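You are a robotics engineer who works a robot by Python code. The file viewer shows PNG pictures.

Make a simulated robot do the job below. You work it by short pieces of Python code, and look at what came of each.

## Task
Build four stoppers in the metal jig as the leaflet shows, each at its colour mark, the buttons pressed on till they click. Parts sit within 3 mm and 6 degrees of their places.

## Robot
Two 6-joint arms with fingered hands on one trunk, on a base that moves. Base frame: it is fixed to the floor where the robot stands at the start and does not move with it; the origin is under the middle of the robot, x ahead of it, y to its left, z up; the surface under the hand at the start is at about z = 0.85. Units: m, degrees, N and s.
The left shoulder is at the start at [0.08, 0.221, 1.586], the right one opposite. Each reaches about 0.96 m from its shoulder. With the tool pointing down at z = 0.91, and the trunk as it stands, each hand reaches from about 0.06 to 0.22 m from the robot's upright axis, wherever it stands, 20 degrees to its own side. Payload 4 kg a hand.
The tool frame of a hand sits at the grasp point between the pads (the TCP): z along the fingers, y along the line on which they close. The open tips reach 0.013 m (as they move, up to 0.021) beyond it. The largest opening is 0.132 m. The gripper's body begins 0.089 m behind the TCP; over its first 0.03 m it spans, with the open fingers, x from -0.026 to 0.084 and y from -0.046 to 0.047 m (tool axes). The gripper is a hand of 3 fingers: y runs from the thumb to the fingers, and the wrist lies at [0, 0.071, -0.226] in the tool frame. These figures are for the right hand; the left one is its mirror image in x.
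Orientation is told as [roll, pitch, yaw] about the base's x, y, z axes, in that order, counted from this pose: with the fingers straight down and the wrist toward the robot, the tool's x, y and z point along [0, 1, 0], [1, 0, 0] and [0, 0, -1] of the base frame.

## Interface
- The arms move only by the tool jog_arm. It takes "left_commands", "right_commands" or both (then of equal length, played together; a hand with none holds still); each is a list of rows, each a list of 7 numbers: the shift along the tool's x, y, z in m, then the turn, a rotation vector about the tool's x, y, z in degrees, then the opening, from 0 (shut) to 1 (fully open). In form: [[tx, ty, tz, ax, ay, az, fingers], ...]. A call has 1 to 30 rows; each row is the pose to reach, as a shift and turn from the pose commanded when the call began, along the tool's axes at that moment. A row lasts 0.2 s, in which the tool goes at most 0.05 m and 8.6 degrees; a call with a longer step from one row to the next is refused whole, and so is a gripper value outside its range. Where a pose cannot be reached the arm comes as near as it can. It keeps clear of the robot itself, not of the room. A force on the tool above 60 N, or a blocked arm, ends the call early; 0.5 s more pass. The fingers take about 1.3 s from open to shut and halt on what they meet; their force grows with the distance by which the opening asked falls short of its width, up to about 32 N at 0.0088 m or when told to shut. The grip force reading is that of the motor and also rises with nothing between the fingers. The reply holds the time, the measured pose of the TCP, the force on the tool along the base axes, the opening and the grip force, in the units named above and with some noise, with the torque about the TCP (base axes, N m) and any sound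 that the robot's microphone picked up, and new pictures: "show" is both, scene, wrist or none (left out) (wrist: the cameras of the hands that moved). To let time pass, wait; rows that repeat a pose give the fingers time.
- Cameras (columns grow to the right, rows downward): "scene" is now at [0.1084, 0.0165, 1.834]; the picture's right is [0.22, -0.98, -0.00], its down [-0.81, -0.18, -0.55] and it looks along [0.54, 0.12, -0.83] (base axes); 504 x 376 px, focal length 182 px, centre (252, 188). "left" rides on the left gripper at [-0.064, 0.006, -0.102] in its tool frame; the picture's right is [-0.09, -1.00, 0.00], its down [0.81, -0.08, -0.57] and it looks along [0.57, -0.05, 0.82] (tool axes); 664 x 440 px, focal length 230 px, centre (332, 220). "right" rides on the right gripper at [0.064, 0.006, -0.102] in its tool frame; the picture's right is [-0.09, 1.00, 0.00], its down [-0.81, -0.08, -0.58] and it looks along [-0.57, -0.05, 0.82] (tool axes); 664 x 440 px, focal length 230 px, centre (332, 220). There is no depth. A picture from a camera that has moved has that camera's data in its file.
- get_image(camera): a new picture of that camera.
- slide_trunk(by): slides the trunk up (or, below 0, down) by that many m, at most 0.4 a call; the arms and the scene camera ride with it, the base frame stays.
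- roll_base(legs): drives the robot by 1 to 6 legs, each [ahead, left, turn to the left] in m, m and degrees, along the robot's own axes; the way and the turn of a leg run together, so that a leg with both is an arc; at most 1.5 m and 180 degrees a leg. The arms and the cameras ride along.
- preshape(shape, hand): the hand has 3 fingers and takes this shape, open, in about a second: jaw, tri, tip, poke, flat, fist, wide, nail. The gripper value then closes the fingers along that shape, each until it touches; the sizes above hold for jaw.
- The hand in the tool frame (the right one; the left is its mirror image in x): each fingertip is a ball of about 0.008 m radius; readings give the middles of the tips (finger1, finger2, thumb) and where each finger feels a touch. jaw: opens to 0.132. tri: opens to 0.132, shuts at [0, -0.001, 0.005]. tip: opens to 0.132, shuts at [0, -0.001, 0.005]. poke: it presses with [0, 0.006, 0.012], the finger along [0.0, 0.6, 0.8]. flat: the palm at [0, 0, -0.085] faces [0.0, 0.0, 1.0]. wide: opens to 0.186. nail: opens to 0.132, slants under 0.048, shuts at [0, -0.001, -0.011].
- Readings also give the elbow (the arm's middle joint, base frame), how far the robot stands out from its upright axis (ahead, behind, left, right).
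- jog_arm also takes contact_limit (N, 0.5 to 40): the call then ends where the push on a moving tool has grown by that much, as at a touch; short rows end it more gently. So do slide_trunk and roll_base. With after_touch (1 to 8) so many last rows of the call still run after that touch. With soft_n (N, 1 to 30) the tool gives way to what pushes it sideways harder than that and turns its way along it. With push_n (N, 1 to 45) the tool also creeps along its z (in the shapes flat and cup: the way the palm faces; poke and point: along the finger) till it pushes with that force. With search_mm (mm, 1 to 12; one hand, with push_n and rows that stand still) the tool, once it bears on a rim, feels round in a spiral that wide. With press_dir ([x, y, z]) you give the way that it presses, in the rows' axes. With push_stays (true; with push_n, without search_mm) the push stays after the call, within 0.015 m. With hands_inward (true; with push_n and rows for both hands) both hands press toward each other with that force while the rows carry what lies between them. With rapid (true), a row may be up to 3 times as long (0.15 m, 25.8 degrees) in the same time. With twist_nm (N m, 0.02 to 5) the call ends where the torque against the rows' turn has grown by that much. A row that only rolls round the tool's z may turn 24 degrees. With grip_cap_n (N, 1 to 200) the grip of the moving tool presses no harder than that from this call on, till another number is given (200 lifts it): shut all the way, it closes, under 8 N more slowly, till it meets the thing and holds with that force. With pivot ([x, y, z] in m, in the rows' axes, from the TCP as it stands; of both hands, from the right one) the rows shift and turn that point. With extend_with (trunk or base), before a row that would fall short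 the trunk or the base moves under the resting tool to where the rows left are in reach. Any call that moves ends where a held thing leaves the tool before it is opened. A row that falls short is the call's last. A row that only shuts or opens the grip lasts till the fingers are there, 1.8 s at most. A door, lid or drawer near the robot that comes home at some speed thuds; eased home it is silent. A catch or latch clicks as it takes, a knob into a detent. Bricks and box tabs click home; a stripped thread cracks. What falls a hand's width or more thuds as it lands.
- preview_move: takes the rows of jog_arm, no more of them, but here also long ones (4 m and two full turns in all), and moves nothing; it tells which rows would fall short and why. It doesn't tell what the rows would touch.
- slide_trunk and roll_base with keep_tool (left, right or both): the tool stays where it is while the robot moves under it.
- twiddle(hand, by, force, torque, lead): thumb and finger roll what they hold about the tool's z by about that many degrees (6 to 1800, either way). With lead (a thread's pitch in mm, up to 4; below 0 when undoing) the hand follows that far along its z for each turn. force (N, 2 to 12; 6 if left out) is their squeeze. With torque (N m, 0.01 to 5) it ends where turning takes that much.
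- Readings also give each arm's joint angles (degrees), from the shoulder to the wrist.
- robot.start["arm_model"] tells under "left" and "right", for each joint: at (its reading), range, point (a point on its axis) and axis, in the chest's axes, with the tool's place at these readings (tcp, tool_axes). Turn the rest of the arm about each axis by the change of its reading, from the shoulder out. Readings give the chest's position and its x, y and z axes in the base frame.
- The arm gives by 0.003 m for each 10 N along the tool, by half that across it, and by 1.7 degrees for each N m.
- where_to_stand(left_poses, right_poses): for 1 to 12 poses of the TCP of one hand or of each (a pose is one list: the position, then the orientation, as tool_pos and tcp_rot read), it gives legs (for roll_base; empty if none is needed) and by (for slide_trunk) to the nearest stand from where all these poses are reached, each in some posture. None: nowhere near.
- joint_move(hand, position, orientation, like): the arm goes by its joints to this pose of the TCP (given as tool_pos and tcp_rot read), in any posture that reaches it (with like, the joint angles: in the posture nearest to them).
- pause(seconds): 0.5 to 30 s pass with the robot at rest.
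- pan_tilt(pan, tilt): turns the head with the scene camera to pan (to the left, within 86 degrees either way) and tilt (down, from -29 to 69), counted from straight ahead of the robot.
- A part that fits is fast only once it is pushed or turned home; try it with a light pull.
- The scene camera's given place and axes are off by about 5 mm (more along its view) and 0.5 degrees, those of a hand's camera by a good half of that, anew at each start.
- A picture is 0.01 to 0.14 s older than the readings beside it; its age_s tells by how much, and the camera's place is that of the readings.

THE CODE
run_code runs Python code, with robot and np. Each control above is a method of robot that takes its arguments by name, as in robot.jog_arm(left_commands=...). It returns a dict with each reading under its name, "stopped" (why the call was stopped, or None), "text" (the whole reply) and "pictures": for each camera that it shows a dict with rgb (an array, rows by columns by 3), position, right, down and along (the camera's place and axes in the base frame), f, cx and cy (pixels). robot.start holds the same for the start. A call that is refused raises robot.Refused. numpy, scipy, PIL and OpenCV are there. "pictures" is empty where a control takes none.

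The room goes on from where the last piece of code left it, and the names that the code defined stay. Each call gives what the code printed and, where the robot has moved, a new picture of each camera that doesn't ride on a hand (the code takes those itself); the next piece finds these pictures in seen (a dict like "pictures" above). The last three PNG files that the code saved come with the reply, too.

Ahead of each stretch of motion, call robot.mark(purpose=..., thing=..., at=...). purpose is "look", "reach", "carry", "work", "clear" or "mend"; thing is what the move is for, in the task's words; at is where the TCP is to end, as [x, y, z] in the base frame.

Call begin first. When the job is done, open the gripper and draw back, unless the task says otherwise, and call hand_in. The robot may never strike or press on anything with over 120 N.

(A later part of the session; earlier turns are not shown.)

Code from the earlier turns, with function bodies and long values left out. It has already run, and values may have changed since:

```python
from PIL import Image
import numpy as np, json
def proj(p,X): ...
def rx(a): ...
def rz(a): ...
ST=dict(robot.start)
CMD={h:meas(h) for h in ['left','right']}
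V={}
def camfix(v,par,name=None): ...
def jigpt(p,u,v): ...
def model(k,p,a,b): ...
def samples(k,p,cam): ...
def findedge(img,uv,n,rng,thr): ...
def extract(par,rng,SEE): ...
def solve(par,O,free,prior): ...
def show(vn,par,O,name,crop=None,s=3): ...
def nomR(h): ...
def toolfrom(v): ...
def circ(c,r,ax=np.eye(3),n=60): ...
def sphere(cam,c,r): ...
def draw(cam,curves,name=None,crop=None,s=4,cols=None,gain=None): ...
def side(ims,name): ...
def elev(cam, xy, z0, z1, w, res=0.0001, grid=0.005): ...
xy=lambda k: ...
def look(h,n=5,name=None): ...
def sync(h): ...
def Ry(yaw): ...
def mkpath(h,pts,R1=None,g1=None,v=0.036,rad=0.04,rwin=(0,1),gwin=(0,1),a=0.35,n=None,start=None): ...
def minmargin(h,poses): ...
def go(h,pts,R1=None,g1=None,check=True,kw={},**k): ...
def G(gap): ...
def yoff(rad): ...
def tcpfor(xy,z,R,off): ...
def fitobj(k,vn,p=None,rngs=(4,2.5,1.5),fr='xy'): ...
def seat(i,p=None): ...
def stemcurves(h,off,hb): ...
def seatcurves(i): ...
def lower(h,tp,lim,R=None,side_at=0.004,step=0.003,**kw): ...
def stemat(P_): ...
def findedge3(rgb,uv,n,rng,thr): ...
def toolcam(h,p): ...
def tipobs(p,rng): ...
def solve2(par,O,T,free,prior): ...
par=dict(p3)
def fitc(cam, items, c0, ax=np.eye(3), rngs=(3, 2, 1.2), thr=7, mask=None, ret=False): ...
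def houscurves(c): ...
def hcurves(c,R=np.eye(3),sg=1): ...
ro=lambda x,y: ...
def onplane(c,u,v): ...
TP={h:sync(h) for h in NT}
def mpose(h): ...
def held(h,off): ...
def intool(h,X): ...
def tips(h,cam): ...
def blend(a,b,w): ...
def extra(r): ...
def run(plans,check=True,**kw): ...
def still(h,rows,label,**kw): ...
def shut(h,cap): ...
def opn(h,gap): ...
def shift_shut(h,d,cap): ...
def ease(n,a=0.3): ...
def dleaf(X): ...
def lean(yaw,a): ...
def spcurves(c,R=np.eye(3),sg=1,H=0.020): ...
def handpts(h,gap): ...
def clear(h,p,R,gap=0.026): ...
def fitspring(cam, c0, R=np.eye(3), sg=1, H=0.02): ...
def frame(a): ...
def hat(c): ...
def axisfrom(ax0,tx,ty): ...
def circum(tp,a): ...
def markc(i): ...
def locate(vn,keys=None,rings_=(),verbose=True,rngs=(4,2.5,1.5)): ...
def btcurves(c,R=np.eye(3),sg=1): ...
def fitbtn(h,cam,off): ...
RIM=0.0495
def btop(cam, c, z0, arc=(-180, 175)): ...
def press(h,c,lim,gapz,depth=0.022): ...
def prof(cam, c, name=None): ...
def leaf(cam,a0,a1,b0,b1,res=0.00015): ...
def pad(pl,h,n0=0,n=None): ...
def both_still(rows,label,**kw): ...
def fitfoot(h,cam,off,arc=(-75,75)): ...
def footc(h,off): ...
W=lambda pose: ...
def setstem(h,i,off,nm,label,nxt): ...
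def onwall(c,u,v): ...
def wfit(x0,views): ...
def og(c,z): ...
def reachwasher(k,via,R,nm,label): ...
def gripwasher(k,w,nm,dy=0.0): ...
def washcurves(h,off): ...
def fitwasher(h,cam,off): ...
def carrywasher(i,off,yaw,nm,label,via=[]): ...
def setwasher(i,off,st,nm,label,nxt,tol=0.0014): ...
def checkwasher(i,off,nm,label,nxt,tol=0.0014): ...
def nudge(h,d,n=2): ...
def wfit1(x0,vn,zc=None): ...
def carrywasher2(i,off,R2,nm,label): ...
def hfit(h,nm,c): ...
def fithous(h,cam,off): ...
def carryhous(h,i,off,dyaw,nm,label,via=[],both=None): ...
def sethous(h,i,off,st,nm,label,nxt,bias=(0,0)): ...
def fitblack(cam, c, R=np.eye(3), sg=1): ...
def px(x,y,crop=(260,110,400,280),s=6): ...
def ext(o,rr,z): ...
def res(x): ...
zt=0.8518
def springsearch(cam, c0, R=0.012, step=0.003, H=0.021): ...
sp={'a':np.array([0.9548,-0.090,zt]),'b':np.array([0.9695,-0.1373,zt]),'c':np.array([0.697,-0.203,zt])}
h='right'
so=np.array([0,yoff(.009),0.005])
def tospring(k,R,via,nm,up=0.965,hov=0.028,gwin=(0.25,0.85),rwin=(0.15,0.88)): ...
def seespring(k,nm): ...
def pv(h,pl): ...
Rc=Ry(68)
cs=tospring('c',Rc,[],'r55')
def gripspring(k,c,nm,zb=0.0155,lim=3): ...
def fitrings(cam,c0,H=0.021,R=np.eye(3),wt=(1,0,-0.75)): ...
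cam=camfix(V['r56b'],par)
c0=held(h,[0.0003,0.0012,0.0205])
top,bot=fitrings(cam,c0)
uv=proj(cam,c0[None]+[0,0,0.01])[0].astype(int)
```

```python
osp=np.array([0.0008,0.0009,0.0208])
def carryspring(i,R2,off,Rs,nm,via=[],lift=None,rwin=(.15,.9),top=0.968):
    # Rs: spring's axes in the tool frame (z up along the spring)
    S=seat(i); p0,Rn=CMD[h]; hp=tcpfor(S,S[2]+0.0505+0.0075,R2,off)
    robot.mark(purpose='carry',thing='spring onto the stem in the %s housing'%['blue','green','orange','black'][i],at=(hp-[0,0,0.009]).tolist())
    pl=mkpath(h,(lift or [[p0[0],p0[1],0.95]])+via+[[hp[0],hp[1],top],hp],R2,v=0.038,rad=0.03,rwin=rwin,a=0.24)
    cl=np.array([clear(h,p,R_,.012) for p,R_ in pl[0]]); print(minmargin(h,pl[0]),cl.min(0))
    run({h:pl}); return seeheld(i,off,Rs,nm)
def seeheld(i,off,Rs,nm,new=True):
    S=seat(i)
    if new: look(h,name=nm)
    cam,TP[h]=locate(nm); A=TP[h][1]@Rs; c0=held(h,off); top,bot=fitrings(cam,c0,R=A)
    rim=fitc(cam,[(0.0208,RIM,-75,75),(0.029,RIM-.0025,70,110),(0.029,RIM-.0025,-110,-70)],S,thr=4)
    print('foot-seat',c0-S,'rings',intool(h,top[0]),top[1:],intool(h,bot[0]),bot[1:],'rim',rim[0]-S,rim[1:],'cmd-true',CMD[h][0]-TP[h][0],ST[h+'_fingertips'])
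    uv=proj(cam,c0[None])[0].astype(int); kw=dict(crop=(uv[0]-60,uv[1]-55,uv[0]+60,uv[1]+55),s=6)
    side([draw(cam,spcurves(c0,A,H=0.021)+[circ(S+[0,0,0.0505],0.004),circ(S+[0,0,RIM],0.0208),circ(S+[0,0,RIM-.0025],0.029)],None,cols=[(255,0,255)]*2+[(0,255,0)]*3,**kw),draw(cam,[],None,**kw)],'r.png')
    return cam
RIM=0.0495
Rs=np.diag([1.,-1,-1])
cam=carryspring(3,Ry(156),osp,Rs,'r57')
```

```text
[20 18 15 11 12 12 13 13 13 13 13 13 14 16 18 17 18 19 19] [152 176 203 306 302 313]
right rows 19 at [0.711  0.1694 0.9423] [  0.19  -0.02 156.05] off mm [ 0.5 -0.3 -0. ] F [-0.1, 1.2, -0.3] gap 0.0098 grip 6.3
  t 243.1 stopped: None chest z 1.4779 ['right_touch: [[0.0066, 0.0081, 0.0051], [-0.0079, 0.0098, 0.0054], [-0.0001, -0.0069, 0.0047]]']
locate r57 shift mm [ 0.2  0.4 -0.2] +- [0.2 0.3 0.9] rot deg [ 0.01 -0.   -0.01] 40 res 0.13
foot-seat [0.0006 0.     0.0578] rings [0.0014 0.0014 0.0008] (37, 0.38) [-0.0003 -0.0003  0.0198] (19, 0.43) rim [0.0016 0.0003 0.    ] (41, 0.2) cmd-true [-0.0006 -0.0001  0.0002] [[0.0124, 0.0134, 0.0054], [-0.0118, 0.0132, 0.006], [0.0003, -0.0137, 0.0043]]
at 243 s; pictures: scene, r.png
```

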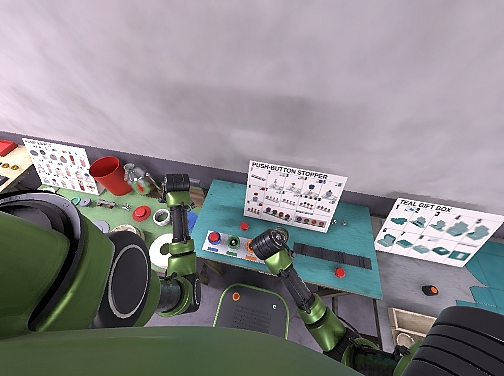

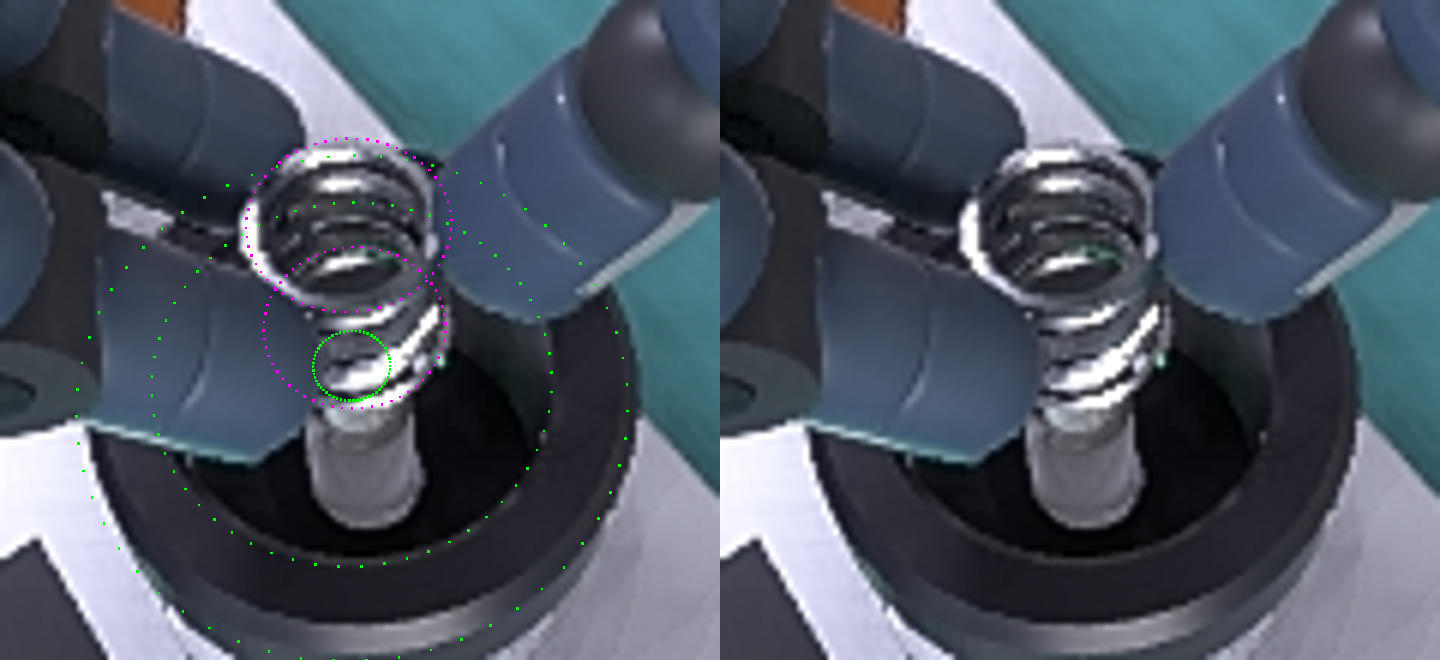

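```python
def setspring(i,off,Rs,nm,dxy=(0,0),ztcp=0.9312,nxt=None,gap=0.024):
    S=seat(i); p0,R=CMD[h]; dz=TP[h][0][2]-ztcp
    r=lower(h,p0+np.r_[dxy,-dz],2.0,side_at=0.003,step=0.003)
    cam=look(h,name=nm+'a'); cam,TP[h]=locate(nm+'a'); c0=held(h,off); print('foot-seat',c0-S,TP[h][0])
    uv=proj(cam,c0[None])[0].astype(int); kw=dict(crop=(uv[0]-60,uv[1]-55,uv[0]+60,uv[1]+55),s=6)
    ims=[draw(cam,spcurves(c0,TP[h][1]@Rs,H=0.021)+[circ(S+[0,0,0.0505],0.004)],None,cols=[(255,0,255)]*2+[(0,255,0)],**kw)]
    if r['stopped'] is None and np.linalg.norm((c0-S)[:2]-[0.0005,0.0003])<0.003:
        robot.mark(purpose='clear',thing='spring',at=(TP[h][0]+[0,0,0.03]).tolist())
        opn(h,gap); cam=look(h,name=nm+'b'); ims.append(draw(cam,[],None,**kw))
    side(ims,'r.png')
setspring(3,[0.0003,0.0003,0.0208],Rs,'r58')
```

```text
right rows 4 at [0.7115 0.1703 0.9319] [  0.17   0.01 156.1 ] off mm [0.9 0.7 0.5] F [0.0, 0.3, -0.1] gap 0.0098 grip 6.4
  t 244.3 stopped: None chest z 1.4779 ['right_touch: [[0.0066, 0.0074, 0.0051], [-0.0076, 0.0088, 0.005], [-0.0003, -0.0061, 0.0048]]']
locate r58a shift mm [-0.7  0.4 -1.3] +- [0.2 0.3 1. ] rot deg [-0.   -0.   -0.01] 32 res 0.13
foot-seat [0.001  0.0012 0.0463] [0.7108 0.1707 0.9306]
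open [0.7115 0.1703 0.932 ] off mm [0.8 0.6 0.5] gap 0.0231 grip 0.1 F [-0.5, 0.2, -0.1] tips [[0.0119, 0.0204, 0.0053], [-0.0125, 0.0199, 0.0062], [0.0001, -0.021, 0.0038]] None []
at 245 s; pictures: scene, r.png
```

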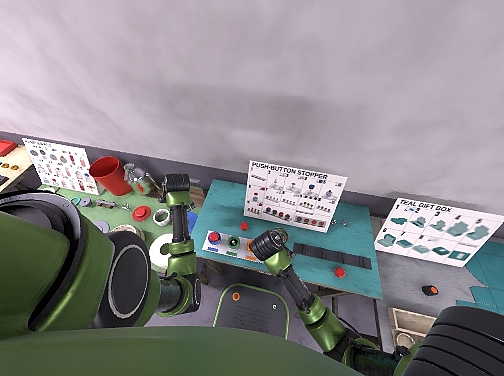

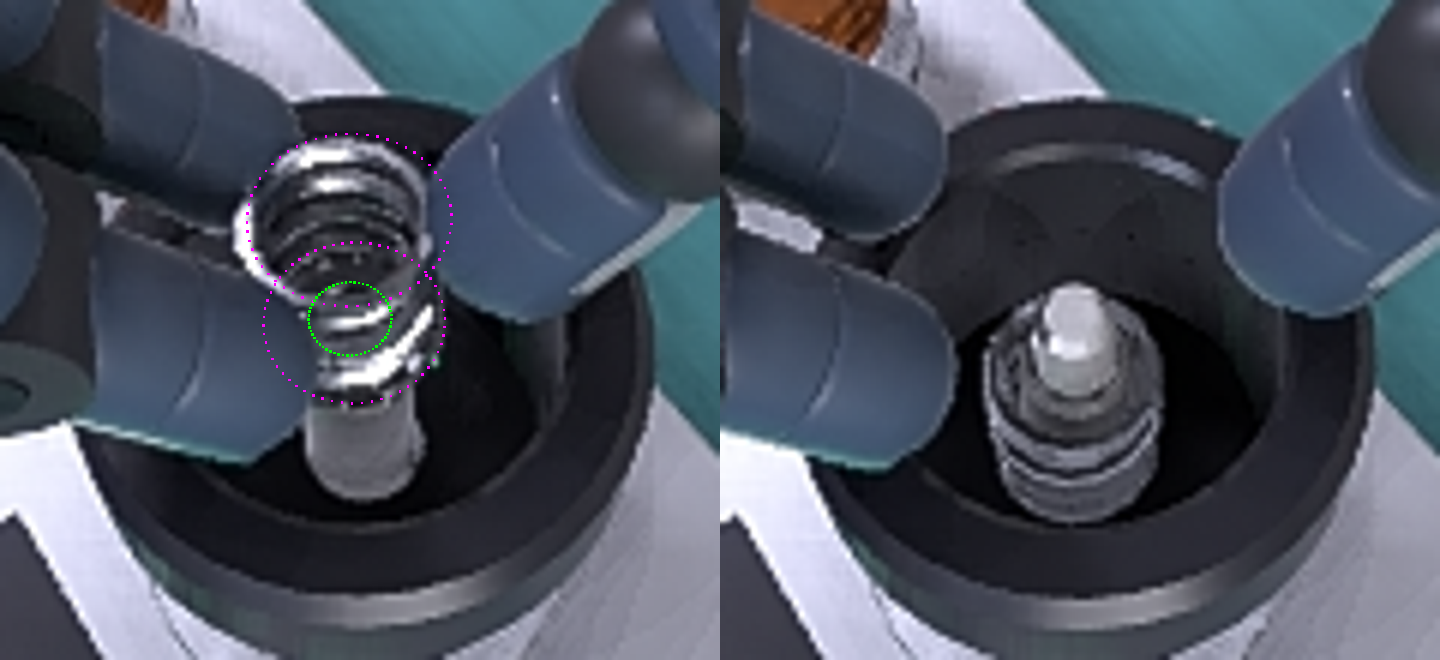

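```python
def cylclear(h,p,R,gap,c,rad=0.009,Ht=0.021):
    Hh,nf,nb=handpts(h,gap); X=p+Hh[:,:3]@R.T; dr=np.maximum(np.linalg.norm(X[:,:2]-c[:2],axis=1)-rad,0); dz=np.maximum(X[:,2]-(zt+Ht),0)
    return round(float((np.hypot(dr,dz)-Hh[:,3]).min()*1000),1)
for yaw,a_,px_ in ((155,-18,-5),(157,-18,-5),(157,-15,-5),(157,-18,-8),(155,-20,-8),(158,-16,-6),(160,-14,-5),(160,-16,0)):
    R=lean(yaw,a_)@rx(np.radians(px_)); gp=tcpfor(sp['a'],zt+0.0150,R,so); hp=gp-R[:,2]*0.028; p0,_=CMD[h]
    pl=mkpath(h,[[p0[0],p0[1],0.965],[0.83,-0.11,0.975],hp-R[:,2]*0.05,hp,gp],R,G(0.024),v=0.04,rad=0.03,rwin=(.15,.7),a=0.26)
    cl=np.array([clear(h,p,R_,.024) for (p,R_) in pl[0]])
    tipsz=[round(float((gp+R@np.array(t))[2]-zt)*1000,1) for t in ([0.012,0.0134,0.0054],[-0.012,0.0134,0.006],[0,-0.0137,0.0043])]
    print(yaw,a_,px_,cl.min(0),cl[:,0],minmargin(h,pl[0])[-6:],cylclear(h,gp,R,.024,sp['b']),tipsz,pv(h,pl)[:40])
```

```text
155 -18 -5 [  2  35  41  91  94 109] [146 154 151 142 132 123 113 104  97  92  69  47  27  14   6   3   2] [6 7 7 8 8 8] 14.4 [11.9, 18.7, 14.4] every row is in reach
157 -18 -5 [  4  35  41  90  93 108] [146 154 151 142 132 123 113 103  96  91  68  48  28  14   7   4   4] [4 4 5 5 5 5] 15.7 [11.9, 18.7, 14.4] every row is in reach
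157 -15 -5 [  2  30  34  89  90 104] [146 154 151 142 132 122 113 103  96  91  67  45  25  12   5   2   2] [5 6 7 7 7 7] 16.4 [12.5, 18.1, 14.4] every row is in reach
157 -18 -8 [  5  36  42  88  88 101] [146 154 151 142 132 122 112 102  95  90  67  47  29  16   9   5   5] [3 4 4 4 4 4] 15.9 [12.4, 19.3, 13.6] every row is in reach
155 -20 -8 [  5  39  46  90  91 105] [146 154 151 142 132 122 112 103  96  91  69  49  31  17   9   5   5] [4 5 5 6 6 6] 14.2 [12.0, 19.7, 13.6] every row is in reach
158 -16 -6 [  3  32  37  88  89 103] [146 154 151 142 132 122 112 103  96  90  67  46  27  14   7   4   3] [3 4 4 5 5 5] 16.9 [12.5, 18.5, 14.1] every row is in reach
160 -14 -5 [  3  29  32  87  88 101] [146 154 151 142 132 122 112 102  95  89  65  45  24  13   6   3   3] [2 3 3 4 4 4] 18.6 [12.7, 17.9, 14.4] every row is in reach
160 -16 0 [  2  32  35  91  98 114] [146 154 151 142 133 123 114 104  97  92  69  48  24  12   5   3   2] [2 3 3 4 4 4] 18.0 [11.3, 17.3, 15.7] every row is in reach
at 245 s; pictures: scene
```

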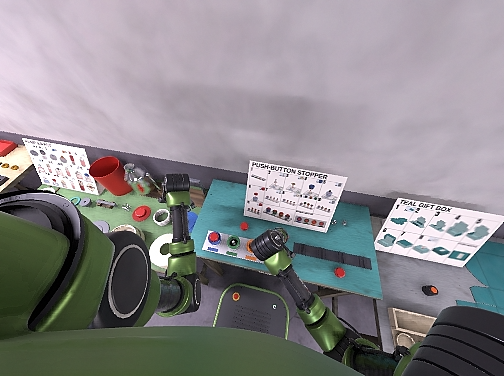

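```python
Ra_=lean(157,-17)@rx(np.radians(-5))
def tospring(k,R,via,nm,up=0.965,hov=0.028,gwin=(0.25,0.85),rwin=(0.15,0.88),gap=0.026,zb=0.0150,cmin=8):
    p0,_=CMD[h]; gp=tcpfor(sp[k],zt+zb,R,so); hp=gp-R[:,2]*hov
    robot.mark(purpose='reach',thing='spring',at=gp.tolist())
    pl=mkpath(h,[[p0[0],p0[1],up]]+via+[hp-R[:,2]*0.045,hp],R,G(gap),v=0.04,rad=0.03,rwin=rwin,gwin=gwin,a=0.26)
    cl=np.array([clear(h,p,R_,g_*0.132) for (p,R_),g_ in zip(*pl)]); print(minmargin(h,pl[0]),cl.min(0))
    assert cl.min()>cmin
    run({h:pl}); return seespring(k,nm)
cs=tospring('a',Ra_,[[0.83,-0.11,0.975]],'r59',rwin=(.15,.7),gap=0.024,zb=0.016,hov=0.030)
Image.fromarray(V['r59']['rgb']).rotate(180).resize((1328,880),Image.BICUBIC).save('t.png')
```

```text
[20 18 20 20 18 17 17 16  7  2  3  4  5  5  5  6] [ 12  49  53  92  94 109]
right rows 16 at [ 0.9562 -0.1022  0.9006] [-17.36  -4.75 158.25] off mm [ 0.8 -0.9 -0.4] F [-0.6, -0.5, -0.9] gap 0.0234 grip 0.1
  t 249.0 stopped: None chest z 1.4772 []
[ 0.9558 -0.09    0.8518] (array([ 0.9559, -0.0895,  0.8518]), 70, 0.26) in tool [-0.0007  0.0021  0.0368] cmd-meas [-0.0007  0.0008  0.0003]
at 249 s; pictures: scene, r.png, t.png
```

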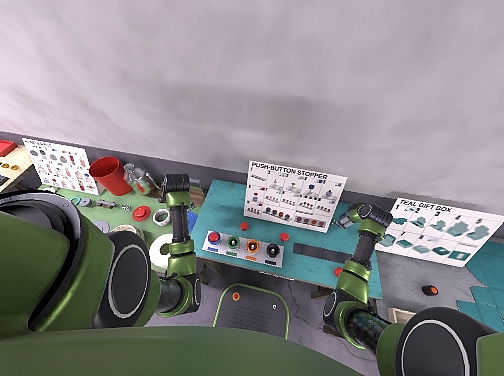

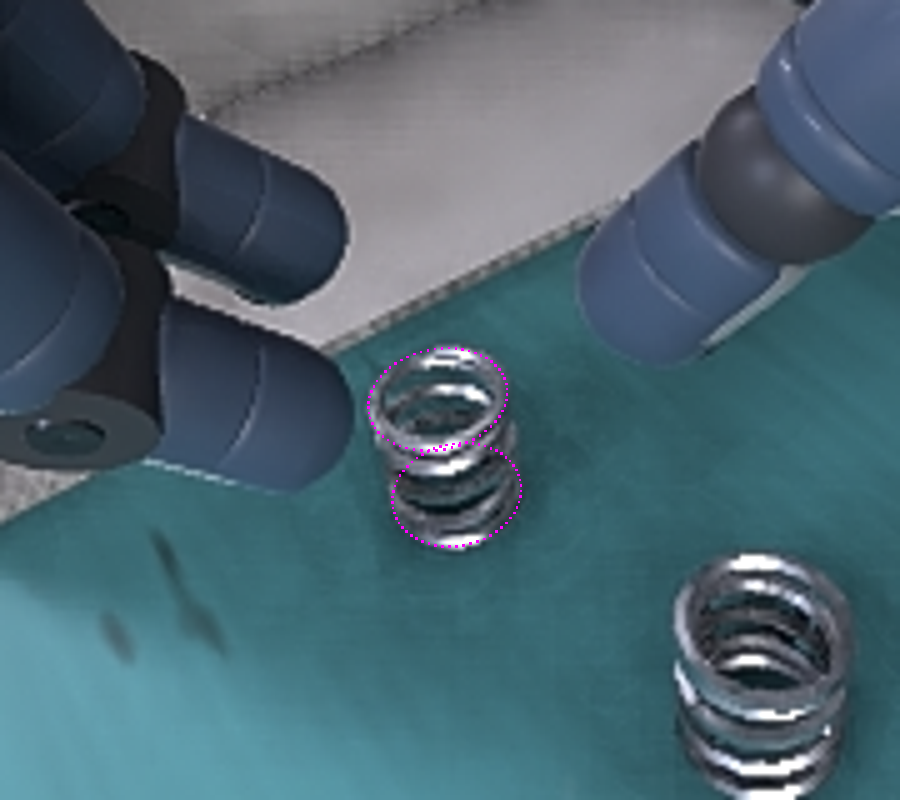

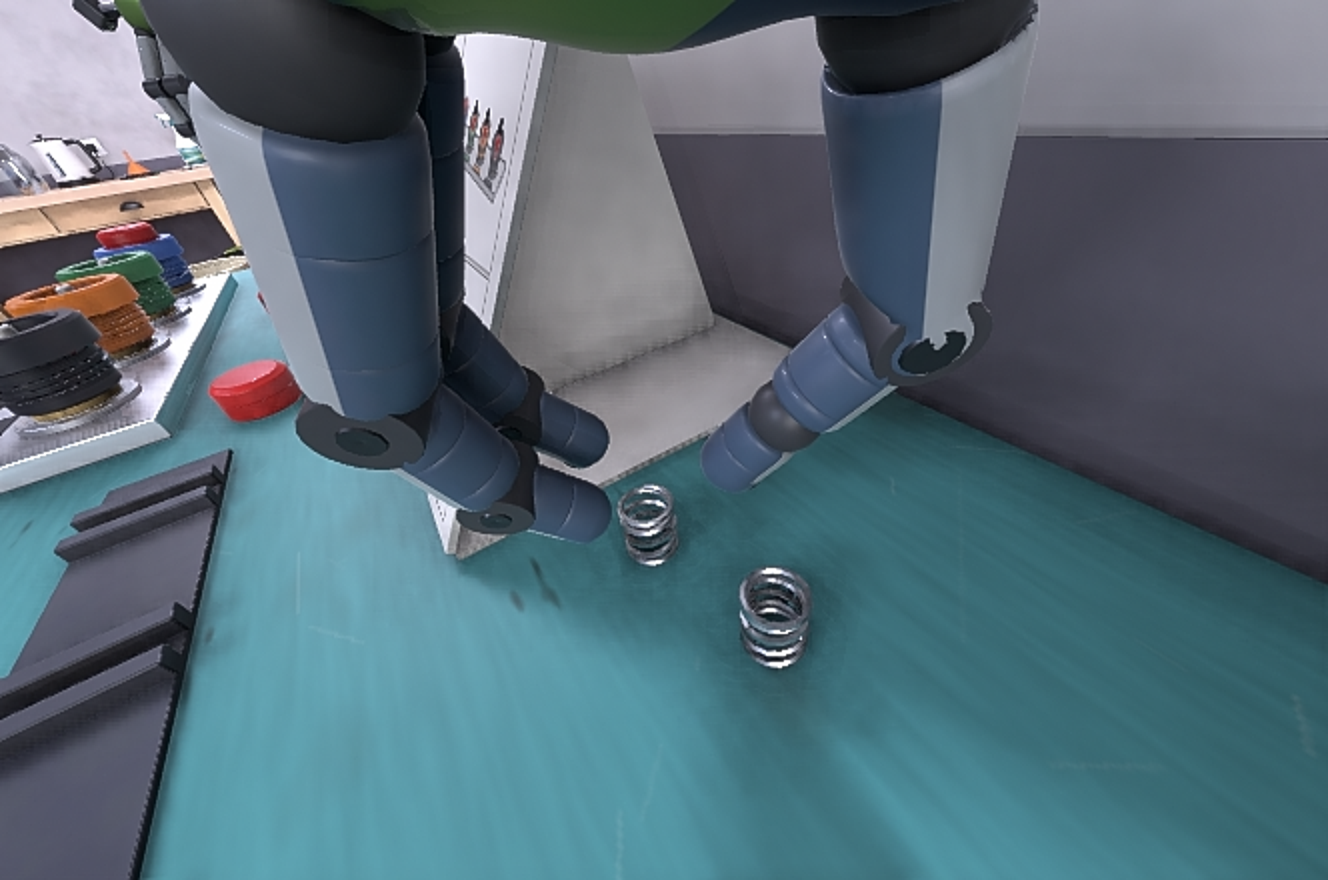

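```python
def gripspring(k,c,nm,zb=0.0155,lim=3,close=True,gap=0.023):
    p0,R=CMD[h]; gp=tcpfor(c,zt+zb,R,so); e_=CMD[h][0]-TP[h][0]; gp[:2]+=0.6*e_[:2]
    pl=mkpath(h,[gp],R,G(gap),n=6,a=0.3,gwin=(0.3,1.0))
    r=run({h:pl},contact_limit=lim)
    cam=look(h,name=nm); top,bot=fitrings(cam,c); t=intool(h,(top[0]*2+bot[0])/3); print(top,bot,'in tool',t)
    uv=proj(cam,c[None]+[0,0,0.01])[0].astype(int); kw=dict(crop=(uv[0]-70,uv[1]-70,uv[0]+70,uv[1]+70),s=5)
    ims=[draw(cam,[circ(top[0],.009),circ(bot[0],.009)],None,**kw)]
    if close and r['stopped'] is None and abs(t[0]-so[0])<0.0022 and abs(t[1]-so[1])<0.003:
        r=shut(h,6); cam=look(h,name=nm+'b'); c1=held(h,[0.0003,0.0012,0.005]); c1[2]=zt+0.0009
        top,bot=fitrings(cam,c1); print(top,bot,'in tool',intool(h,top[0]),intool(h,bot[0]))
        ims.append(draw(cam,[circ(top[0],.009),circ(bot[0],.009)],None,**kw))
    side(ims,'r.png'); return top,bot
top,bot=gripspring('a',cs,'r60',zb=0.016,close=False,gap=0.024)
```

```text
right rows 6 at [ 0.9573 -0.0906  0.8733] [-17.24  -4.85 158.31] off mm [0.1 0.7 0.9] F [0.0, 0.3, -0.1] gap 0.0234 grip 0.1
  t 250.9 stopped: None chest z 1.4772 []
(array([ 0.9558, -0.0892,  0.8718]), 44, 0.2) (array([ 0.9556, -0.0899,  0.8528]), 33, 0.19) in tool [0.0019 0.0012 0.0078]
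at 251 s; pictures: scene, r.png
```

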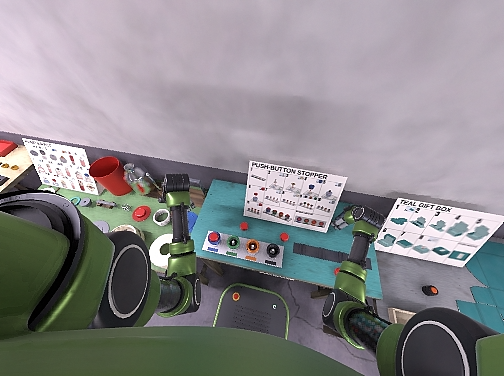

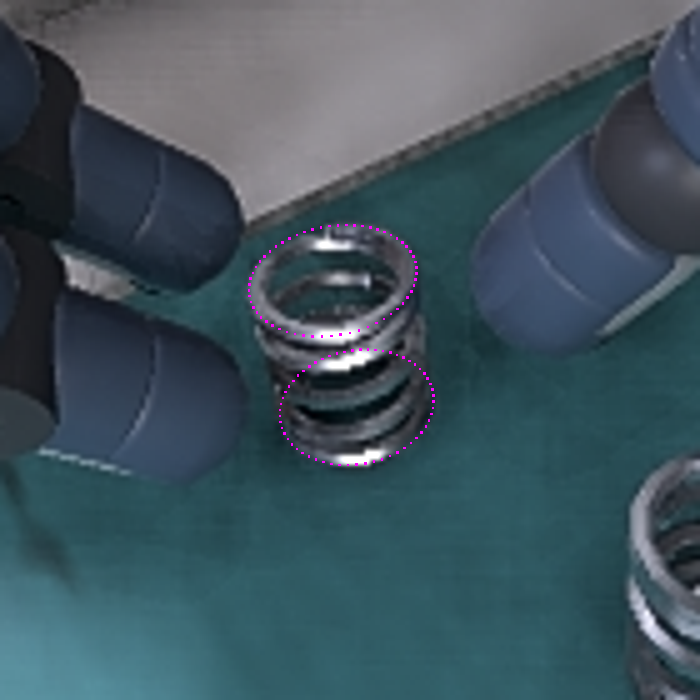

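```python
r=shift_shut(h,[0.0011,0,0.0010],6)
cam=look(h,name='r60b'); c1=np.array([0.9557,-0.0895,zt])
top,bot=fitrings(cam,c1); print(top,bot,'in tool',intool(h,top[0]),intool(h,bot[0]))
uv=proj(cam,c1[None]+[0,0,0.01])[0].astype(int); kw=dict(crop=(uv[0]-45,uv[1]-45,uv[0]+45,uv[1]+45),s=8)
side([draw(cam,[circ(top[0],.009),circ(bot[0],.009)],None,**kw),draw(cam,[],None,**kw)],'r.png')
```

```text
shut [ 0.9563 -0.0917  0.8705] off mm [-0.5  0.1 -0.8] gap 0.0105 grip 6.2 F [0.9, 0.9, -0.2] tips [[0.0124, 0.0134, 0.0047], [-0.0128, 0.013, 0.0062], [0.0005, -0.0137, 0.0046]] None ['right_touch: [[0.0084, 0.0089, 0.0058], [-0.007, 0.0092, 0.0046], [0.0009, -0.0061, 0.0039]]']
(array([ 0.9545, -0.0918,  0.8718]), 43, 0.23) (array([ 0.9549, -0.0899,  0.8528]), 24, 0.3) in tool [ 0.0004  0.0018 -0.0013] [0.0042 0.0005 0.0173]
at 252 s; pictures: scene, r.png
```

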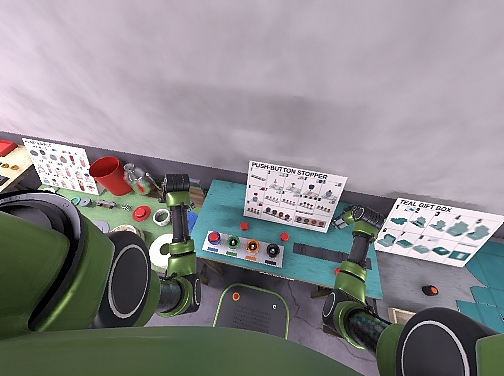

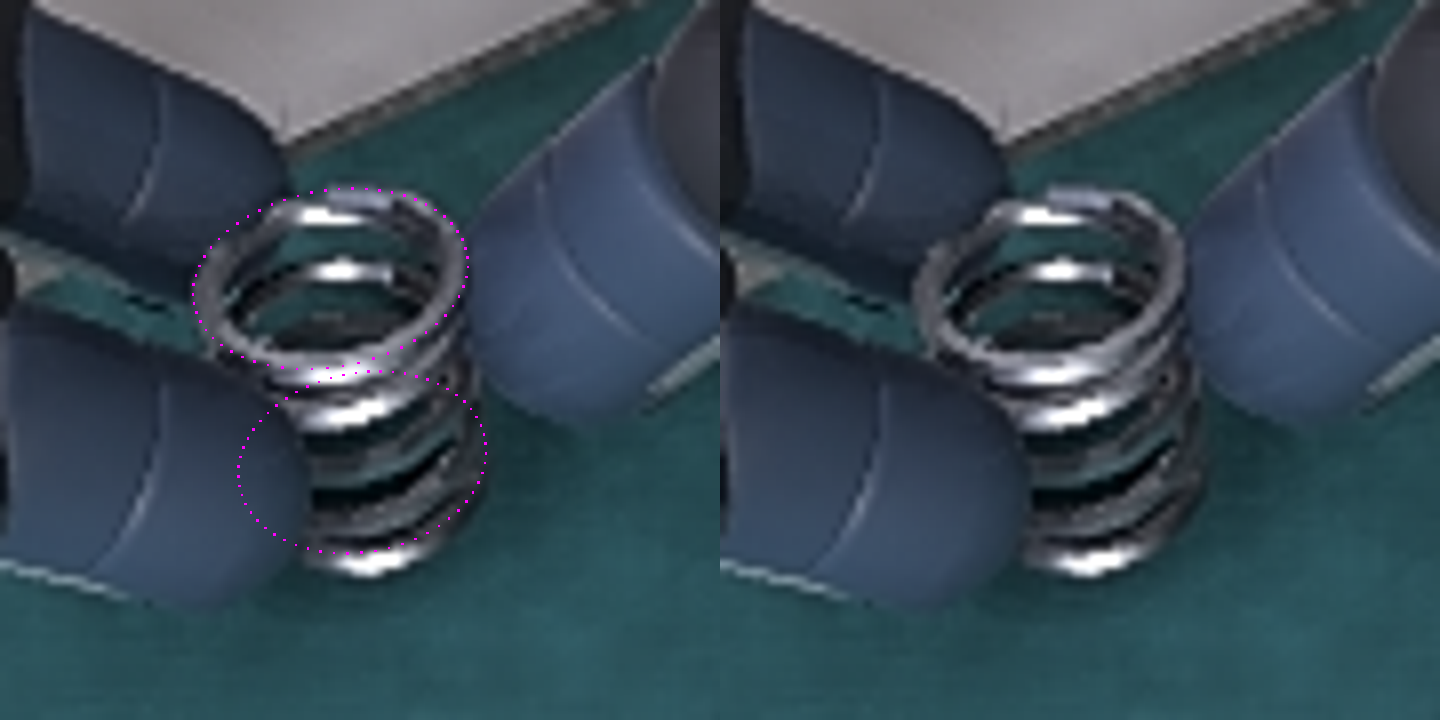

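```python
Rt=TP[h][1]; Rs_a=Rt.T.copy(); osp=intool(h,np.array([0.9544,-0.0918,zt])); print(osp)
p0,Rn=CMD[h]; R2=rz(np.radians(26))@Rn
cam=carryspring(1,R2,osp,Rs_a,'r61',via=[[0.84,-0.115,0.975]],lift=[p0-Rn[:,2]*0.075],rwin=(.3,.9),top=0.972)
```

```text
[0.0063 0.0002 0.0177]
[ 6  6  5  5  4  2  3  6 10 14 18 18 18 19 21 23 25 28 32 36 38 39 39] [  6  36  41  92  92 107]
right rows 23 at [0.6904 0.3496 0.9405] [ -16.97   -4.76 -175.66] off mm [-0.9  0.2  0.3] F [-0.5, 0.1, -0.3] gap 0.0096 grip 4.4
  t 257.6 stopped: None chest z 1.4777 ['right_touch: [[0.008, 0.009, 0.0054], [-0.0066, 0.0084, 0.0042], [0.0011, -0.0065, 0.0042]]']
locate r61 shift mm [ 1.9 -0.1 -2. ] +- [0.4 0.6 1.1] rot deg [-0.   -0.02 -0.  ] 27 res 0.13
foot-seat [0.001  0.     0.0562] rings [ 0.0008  0.0019 -0.0015] (39, 0.3) [0.0049 0.0005 0.0171] (24, 0.08) rim [-0.0008 -0.0007  0.    ] (45, 0.28) cmd-true [-0.0011 -0.0001  0.0018] [[0.0124, 0.0134, 0.0047], [-0.0128, 0.013, 0.0062], [0.0005, -0.0137, 0.0046]]
at 258 s; pictures: scene, r.png
```

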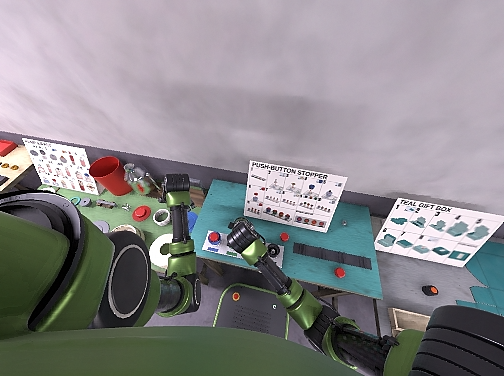

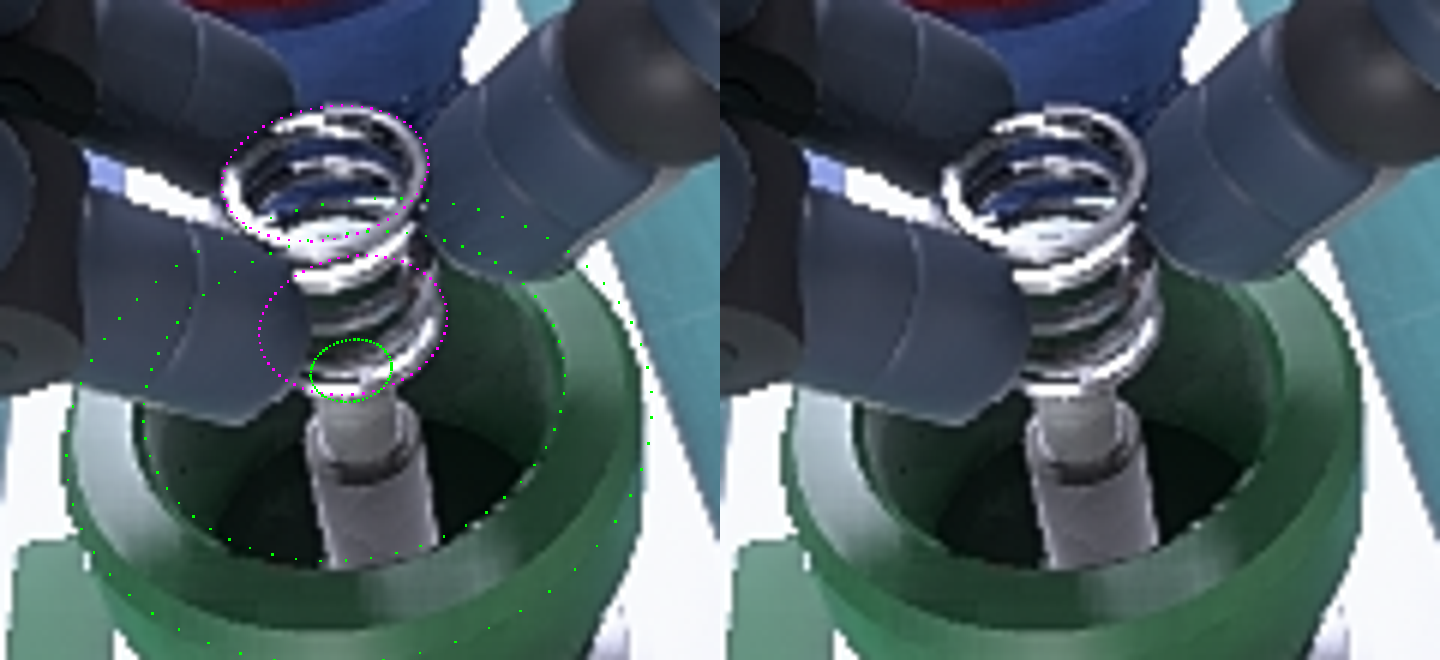

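```python
def setspring(i,off,Rs,nm,dxy=(0,0),ztcp=0.9312,aim=(0.0005,0.0003),gap=0.024):
    S=seat(i); p0,R=CMD[h]; dz=TP[h][0][2]-ztcp
    r=lower(h,p0+np.r_[dxy,-dz],2.0,side_at=0.003,step=0.003)
    cam=look(h,name=nm+'a'); cam,TP[h]=locate(nm+'a'); c0=held(h,off)
    rim=fitc(cam,[(0.0208,RIM,-75,75),(0.029,RIM-.0025,70,110),(0.029,RIM-.0025,-110,-70)],S,thr=4)
    print('foot-seat',c0-S,TP[h][0],'rim',rim[0]-S,rim[1:])
    uv=proj(cam,c0[None])[0].astype(int); kw=dict(crop=(uv[0]-60,uv[1]-55,uv[0]+60,uv[1]+55),s=6)
    ims=[draw(cam,spcurves(c0,TP[h][1]@Rs,H=0.021)+[circ(S+[0,0,0.0505],0.004)],None,cols=[(255,0,255)]*2+[(0,255,0)],**kw)]
    if r['stopped'] is None and np.linalg.norm((c0-S)[:2]-aim)<0.0022 and c0[2]-S[2]<0.0495:
        robot.mark(purpose='clear',thing='spring',at=(TP[h][0]+[0,0,0.03]).tolist())
        opn(h,gap); cam=look(h,name=nm+'b'); ims.append(draw(cam,[],None,**kw))
    side(ims,'r.png')
setspring(1,osp,Rs_a,'r62',dxy=(-0.0007,-0.0002),ztcp=TP[h][0][2]-0.0085,aim=(-0.0002,-0.0003))
```

```text
right rows 3 at [0.6908 0.3484 0.9319] [ -16.95   -4.68 -175.73] off mm [ 0.3 -0.9  0.1] F [-0.2, -0.5, -0.2] gap 0.0096 grip 4.7
  t 258.7 stopped: None chest z 1.4777 ['right_touch: [[0.0081, 0.0099, 0.0049], [-0.0068, 0.0089, 0.0041], [0.0009, -0.0074, 0.0042]]']
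locate r62a shift mm [ 0.9  0.3 -1.8] +- [0.4 0.6 1.1] rot deg [-0.01 -0.01 -0.  ] 27 res 0.15
foot-seat [ 0.0004 -0.0008  0.0478] [0.6917 0.3487 0.93  ] rim [-0.0005 -0.0006  0.    ] (38, 0.37)
open [0.6908 0.3484 0.9321] off mm [ 0.3 -0.7  0.3] gap 0.0239 grip 0.0 F [0.4, -1.0, -0.1] tips [[0.012, 0.0198, 0.0053], [-0.0117, 0.0197, 0.0052], [-0.0003, -0.0209, 0.0039]] None ['right_touch: [-, -, [0.0046, -0.0218, 0.0152]]']
at 260 s; pictures: scene, r.png
```

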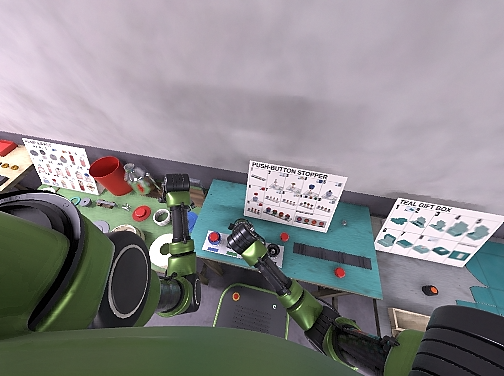

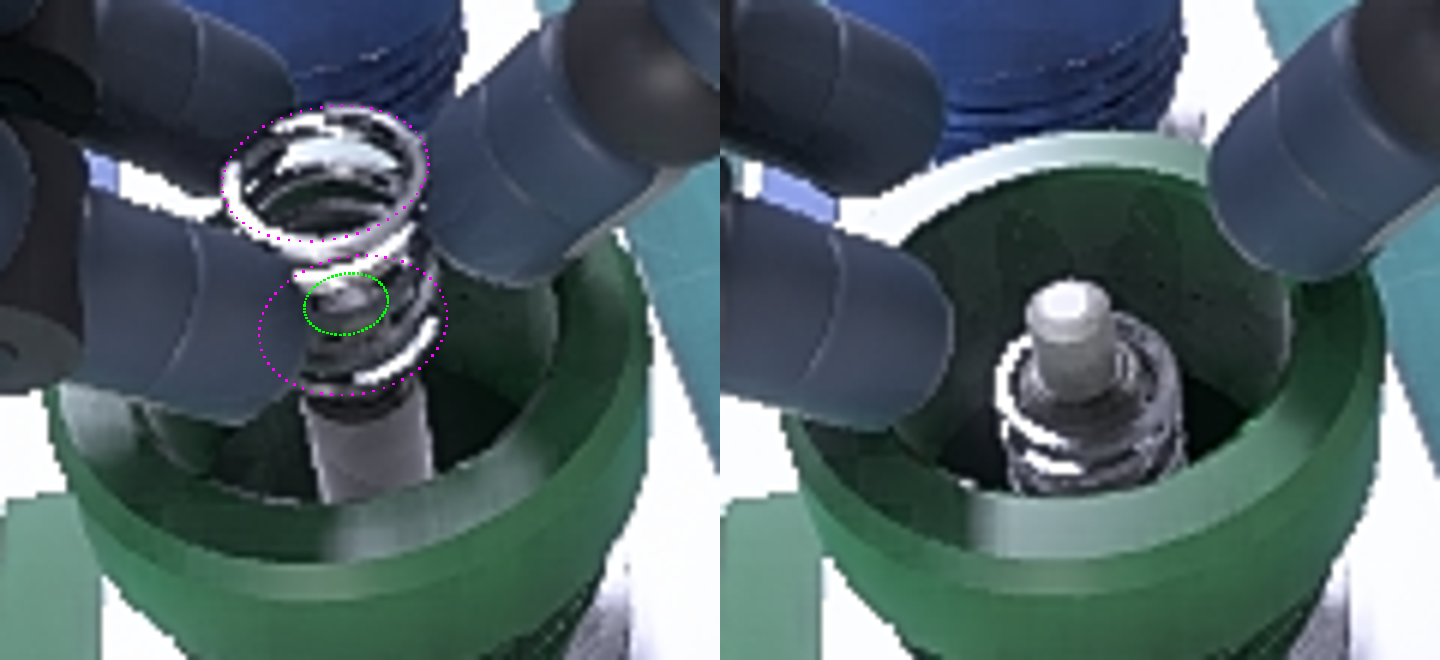

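```python
Rb_=Ry(140)
cs=tospring('b',Rb_,[[0.85,-0.115,0.975]],'r63',up=0.975,rwin=(.12,.75),gap=0.025,zb=0.0155,hov=0.028)
```

```text
[40 38 34 30 27 25 23 21 21 20 20 21 23 25 27 26 26 27 28 29 30 30] [30 36 44 86 79 88]
right rows 22 at [ 0.9709 -0.1383  0.9001] [ -0.08   0.1  140.11] off mm [-0.1  0.3 -0.2] F [1.0, 0.6, 0.3] gap 0.0245 grip 0.0
  t 265.1 stopped: None chest z 1.4768 []
[ 0.97   -0.1373  0.8518] (array([ 0.9696, -0.1378,  0.8518]), 74, 0.31) in tool [0.0005 0.0013 0.0341] cmd-meas [ 0.0001 -0.0003  0.0002]
at 265 s; pictures: scene, r.png
```

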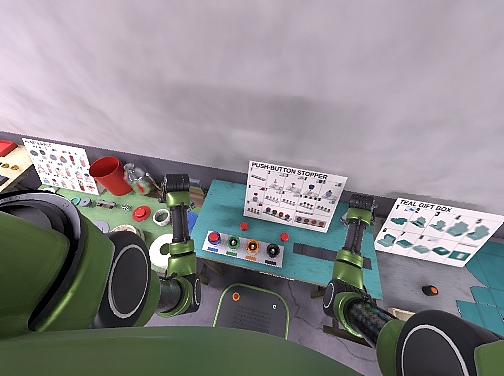

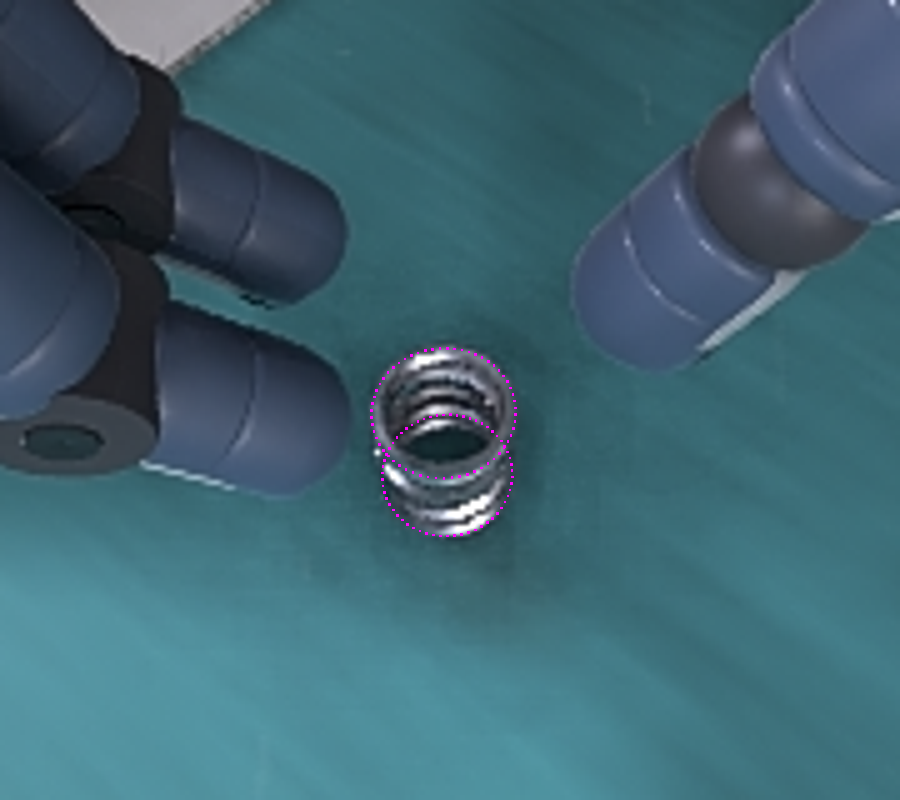

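```python
so=np.array([0,0.0016,0.005])
top,bot=gripspring('b',cs,'r64',zb=0.0158)
```

```text
right rows 6 at [ 0.9721 -0.1384  0.8728] [ -0.08   0.19 140.14] off mm [1.2 0.5 0.2] F [0.0, 0.5, 0.7] gap 0.0245 grip 0.1
  t 266.9 stopped: None chest z 1.4768 []
(array([ 0.9696, -0.139 ,  0.8718]), 40, 0.28) (array([ 0.9708, -0.1374,  0.8528]), 28, 0.18) in tool [0.0013 0.0016 0.0073]
shut [ 0.9718 -0.1383  0.8726] off mm [ 0.7  0.5 -0. ] gap 0.0115 grip 5.8 F [0.4, 0.2, 0.2] tips [[0.0116, 0.0131, 0.0046], [-0.0117, 0.0158, 0.0049], [0.0, -0.0126, 0.003]] None ['right_touch: [[0.0064, 0.0088, 0.005], [-0.0079, 0.0101, 0.0056], [-0.0008, -0.0065, 0.004]]']
(array([ 0.9705, -0.1367,  0.8727]), 35, 0.35) (array([ 0.9706, -0.1369,  0.8537]), 20, 0.2) in tool [-0.0004  0.002  -0.0001] [-0.0003  0.0019  0.0189]
at 268 s; pictures: scene, r.png
```

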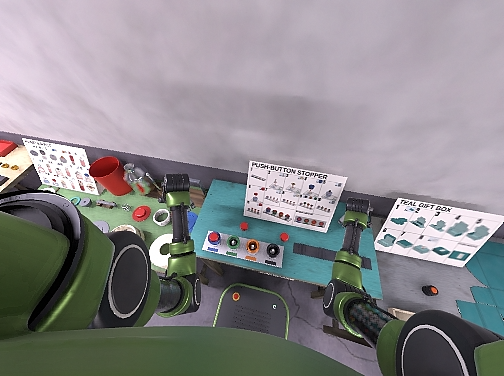

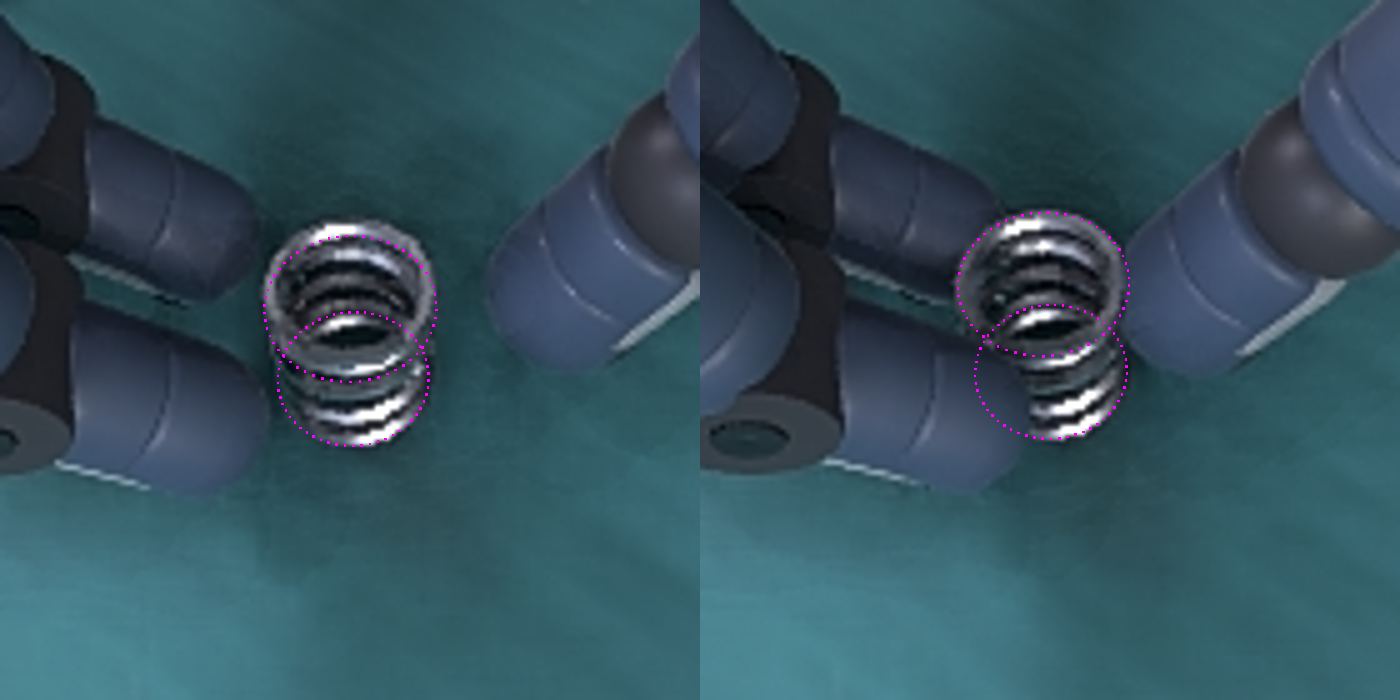

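```python
osp=np.array([-0.0003,0.0019,0.0199]); p0,Rn=CMD[h]
cam=carryspring(2,Ry(170),osp,Rs,'r65',via=[[0.85,-0.125,0.968]],lift=[[p0[0],p0[1]-0.004,0.945]],rwin=(.25,.9),top=0.968)
```

```text
[31 30 28 26 25 25 23 25 23 22 21 21 21 23 24 23 21 20 21 22 22] [33 33 39 88 79 88]
right rows 21 at [0.7005 0.2584 0.9425] [ -0.04  -0.24 169.96] off mm [-0.9  0.2  1.1] F [-0.7, -0.6, 0.7] gap 0.0114 grip 6.1
  t 273.4 stopped: None chest z 1.4773 ['right_touch: [[0.0059, 0.0084, 0.0046], [-0.0085, 0.01, 0.0051], [-0.0009, -0.0057, 0.0044]]']
locate r65 shift mm [ 0.8  0.6 -1.1] +- [0.2 0.2 0.7] rot deg [-0.   -0.01 -0.03] 49 res 0.13
foot-seat [-0.0001  0.0008  0.058 ] rings [-0.0009  0.0021 -0.0001] (44, 0.37) [-0.0014  0.0021  0.0189] (16, 0.06) rim [0.0007 0.0007 0.    ] (40, 0.21) cmd-true [-0.0001 -0.0008  0.0002] [[0.0116, 0.0131, 0.0046], [-0.0117, 0.0158, 0.0049], [0.0, -0.0126, 0.003]]
at 273 s; pictures: scene, r.png
```

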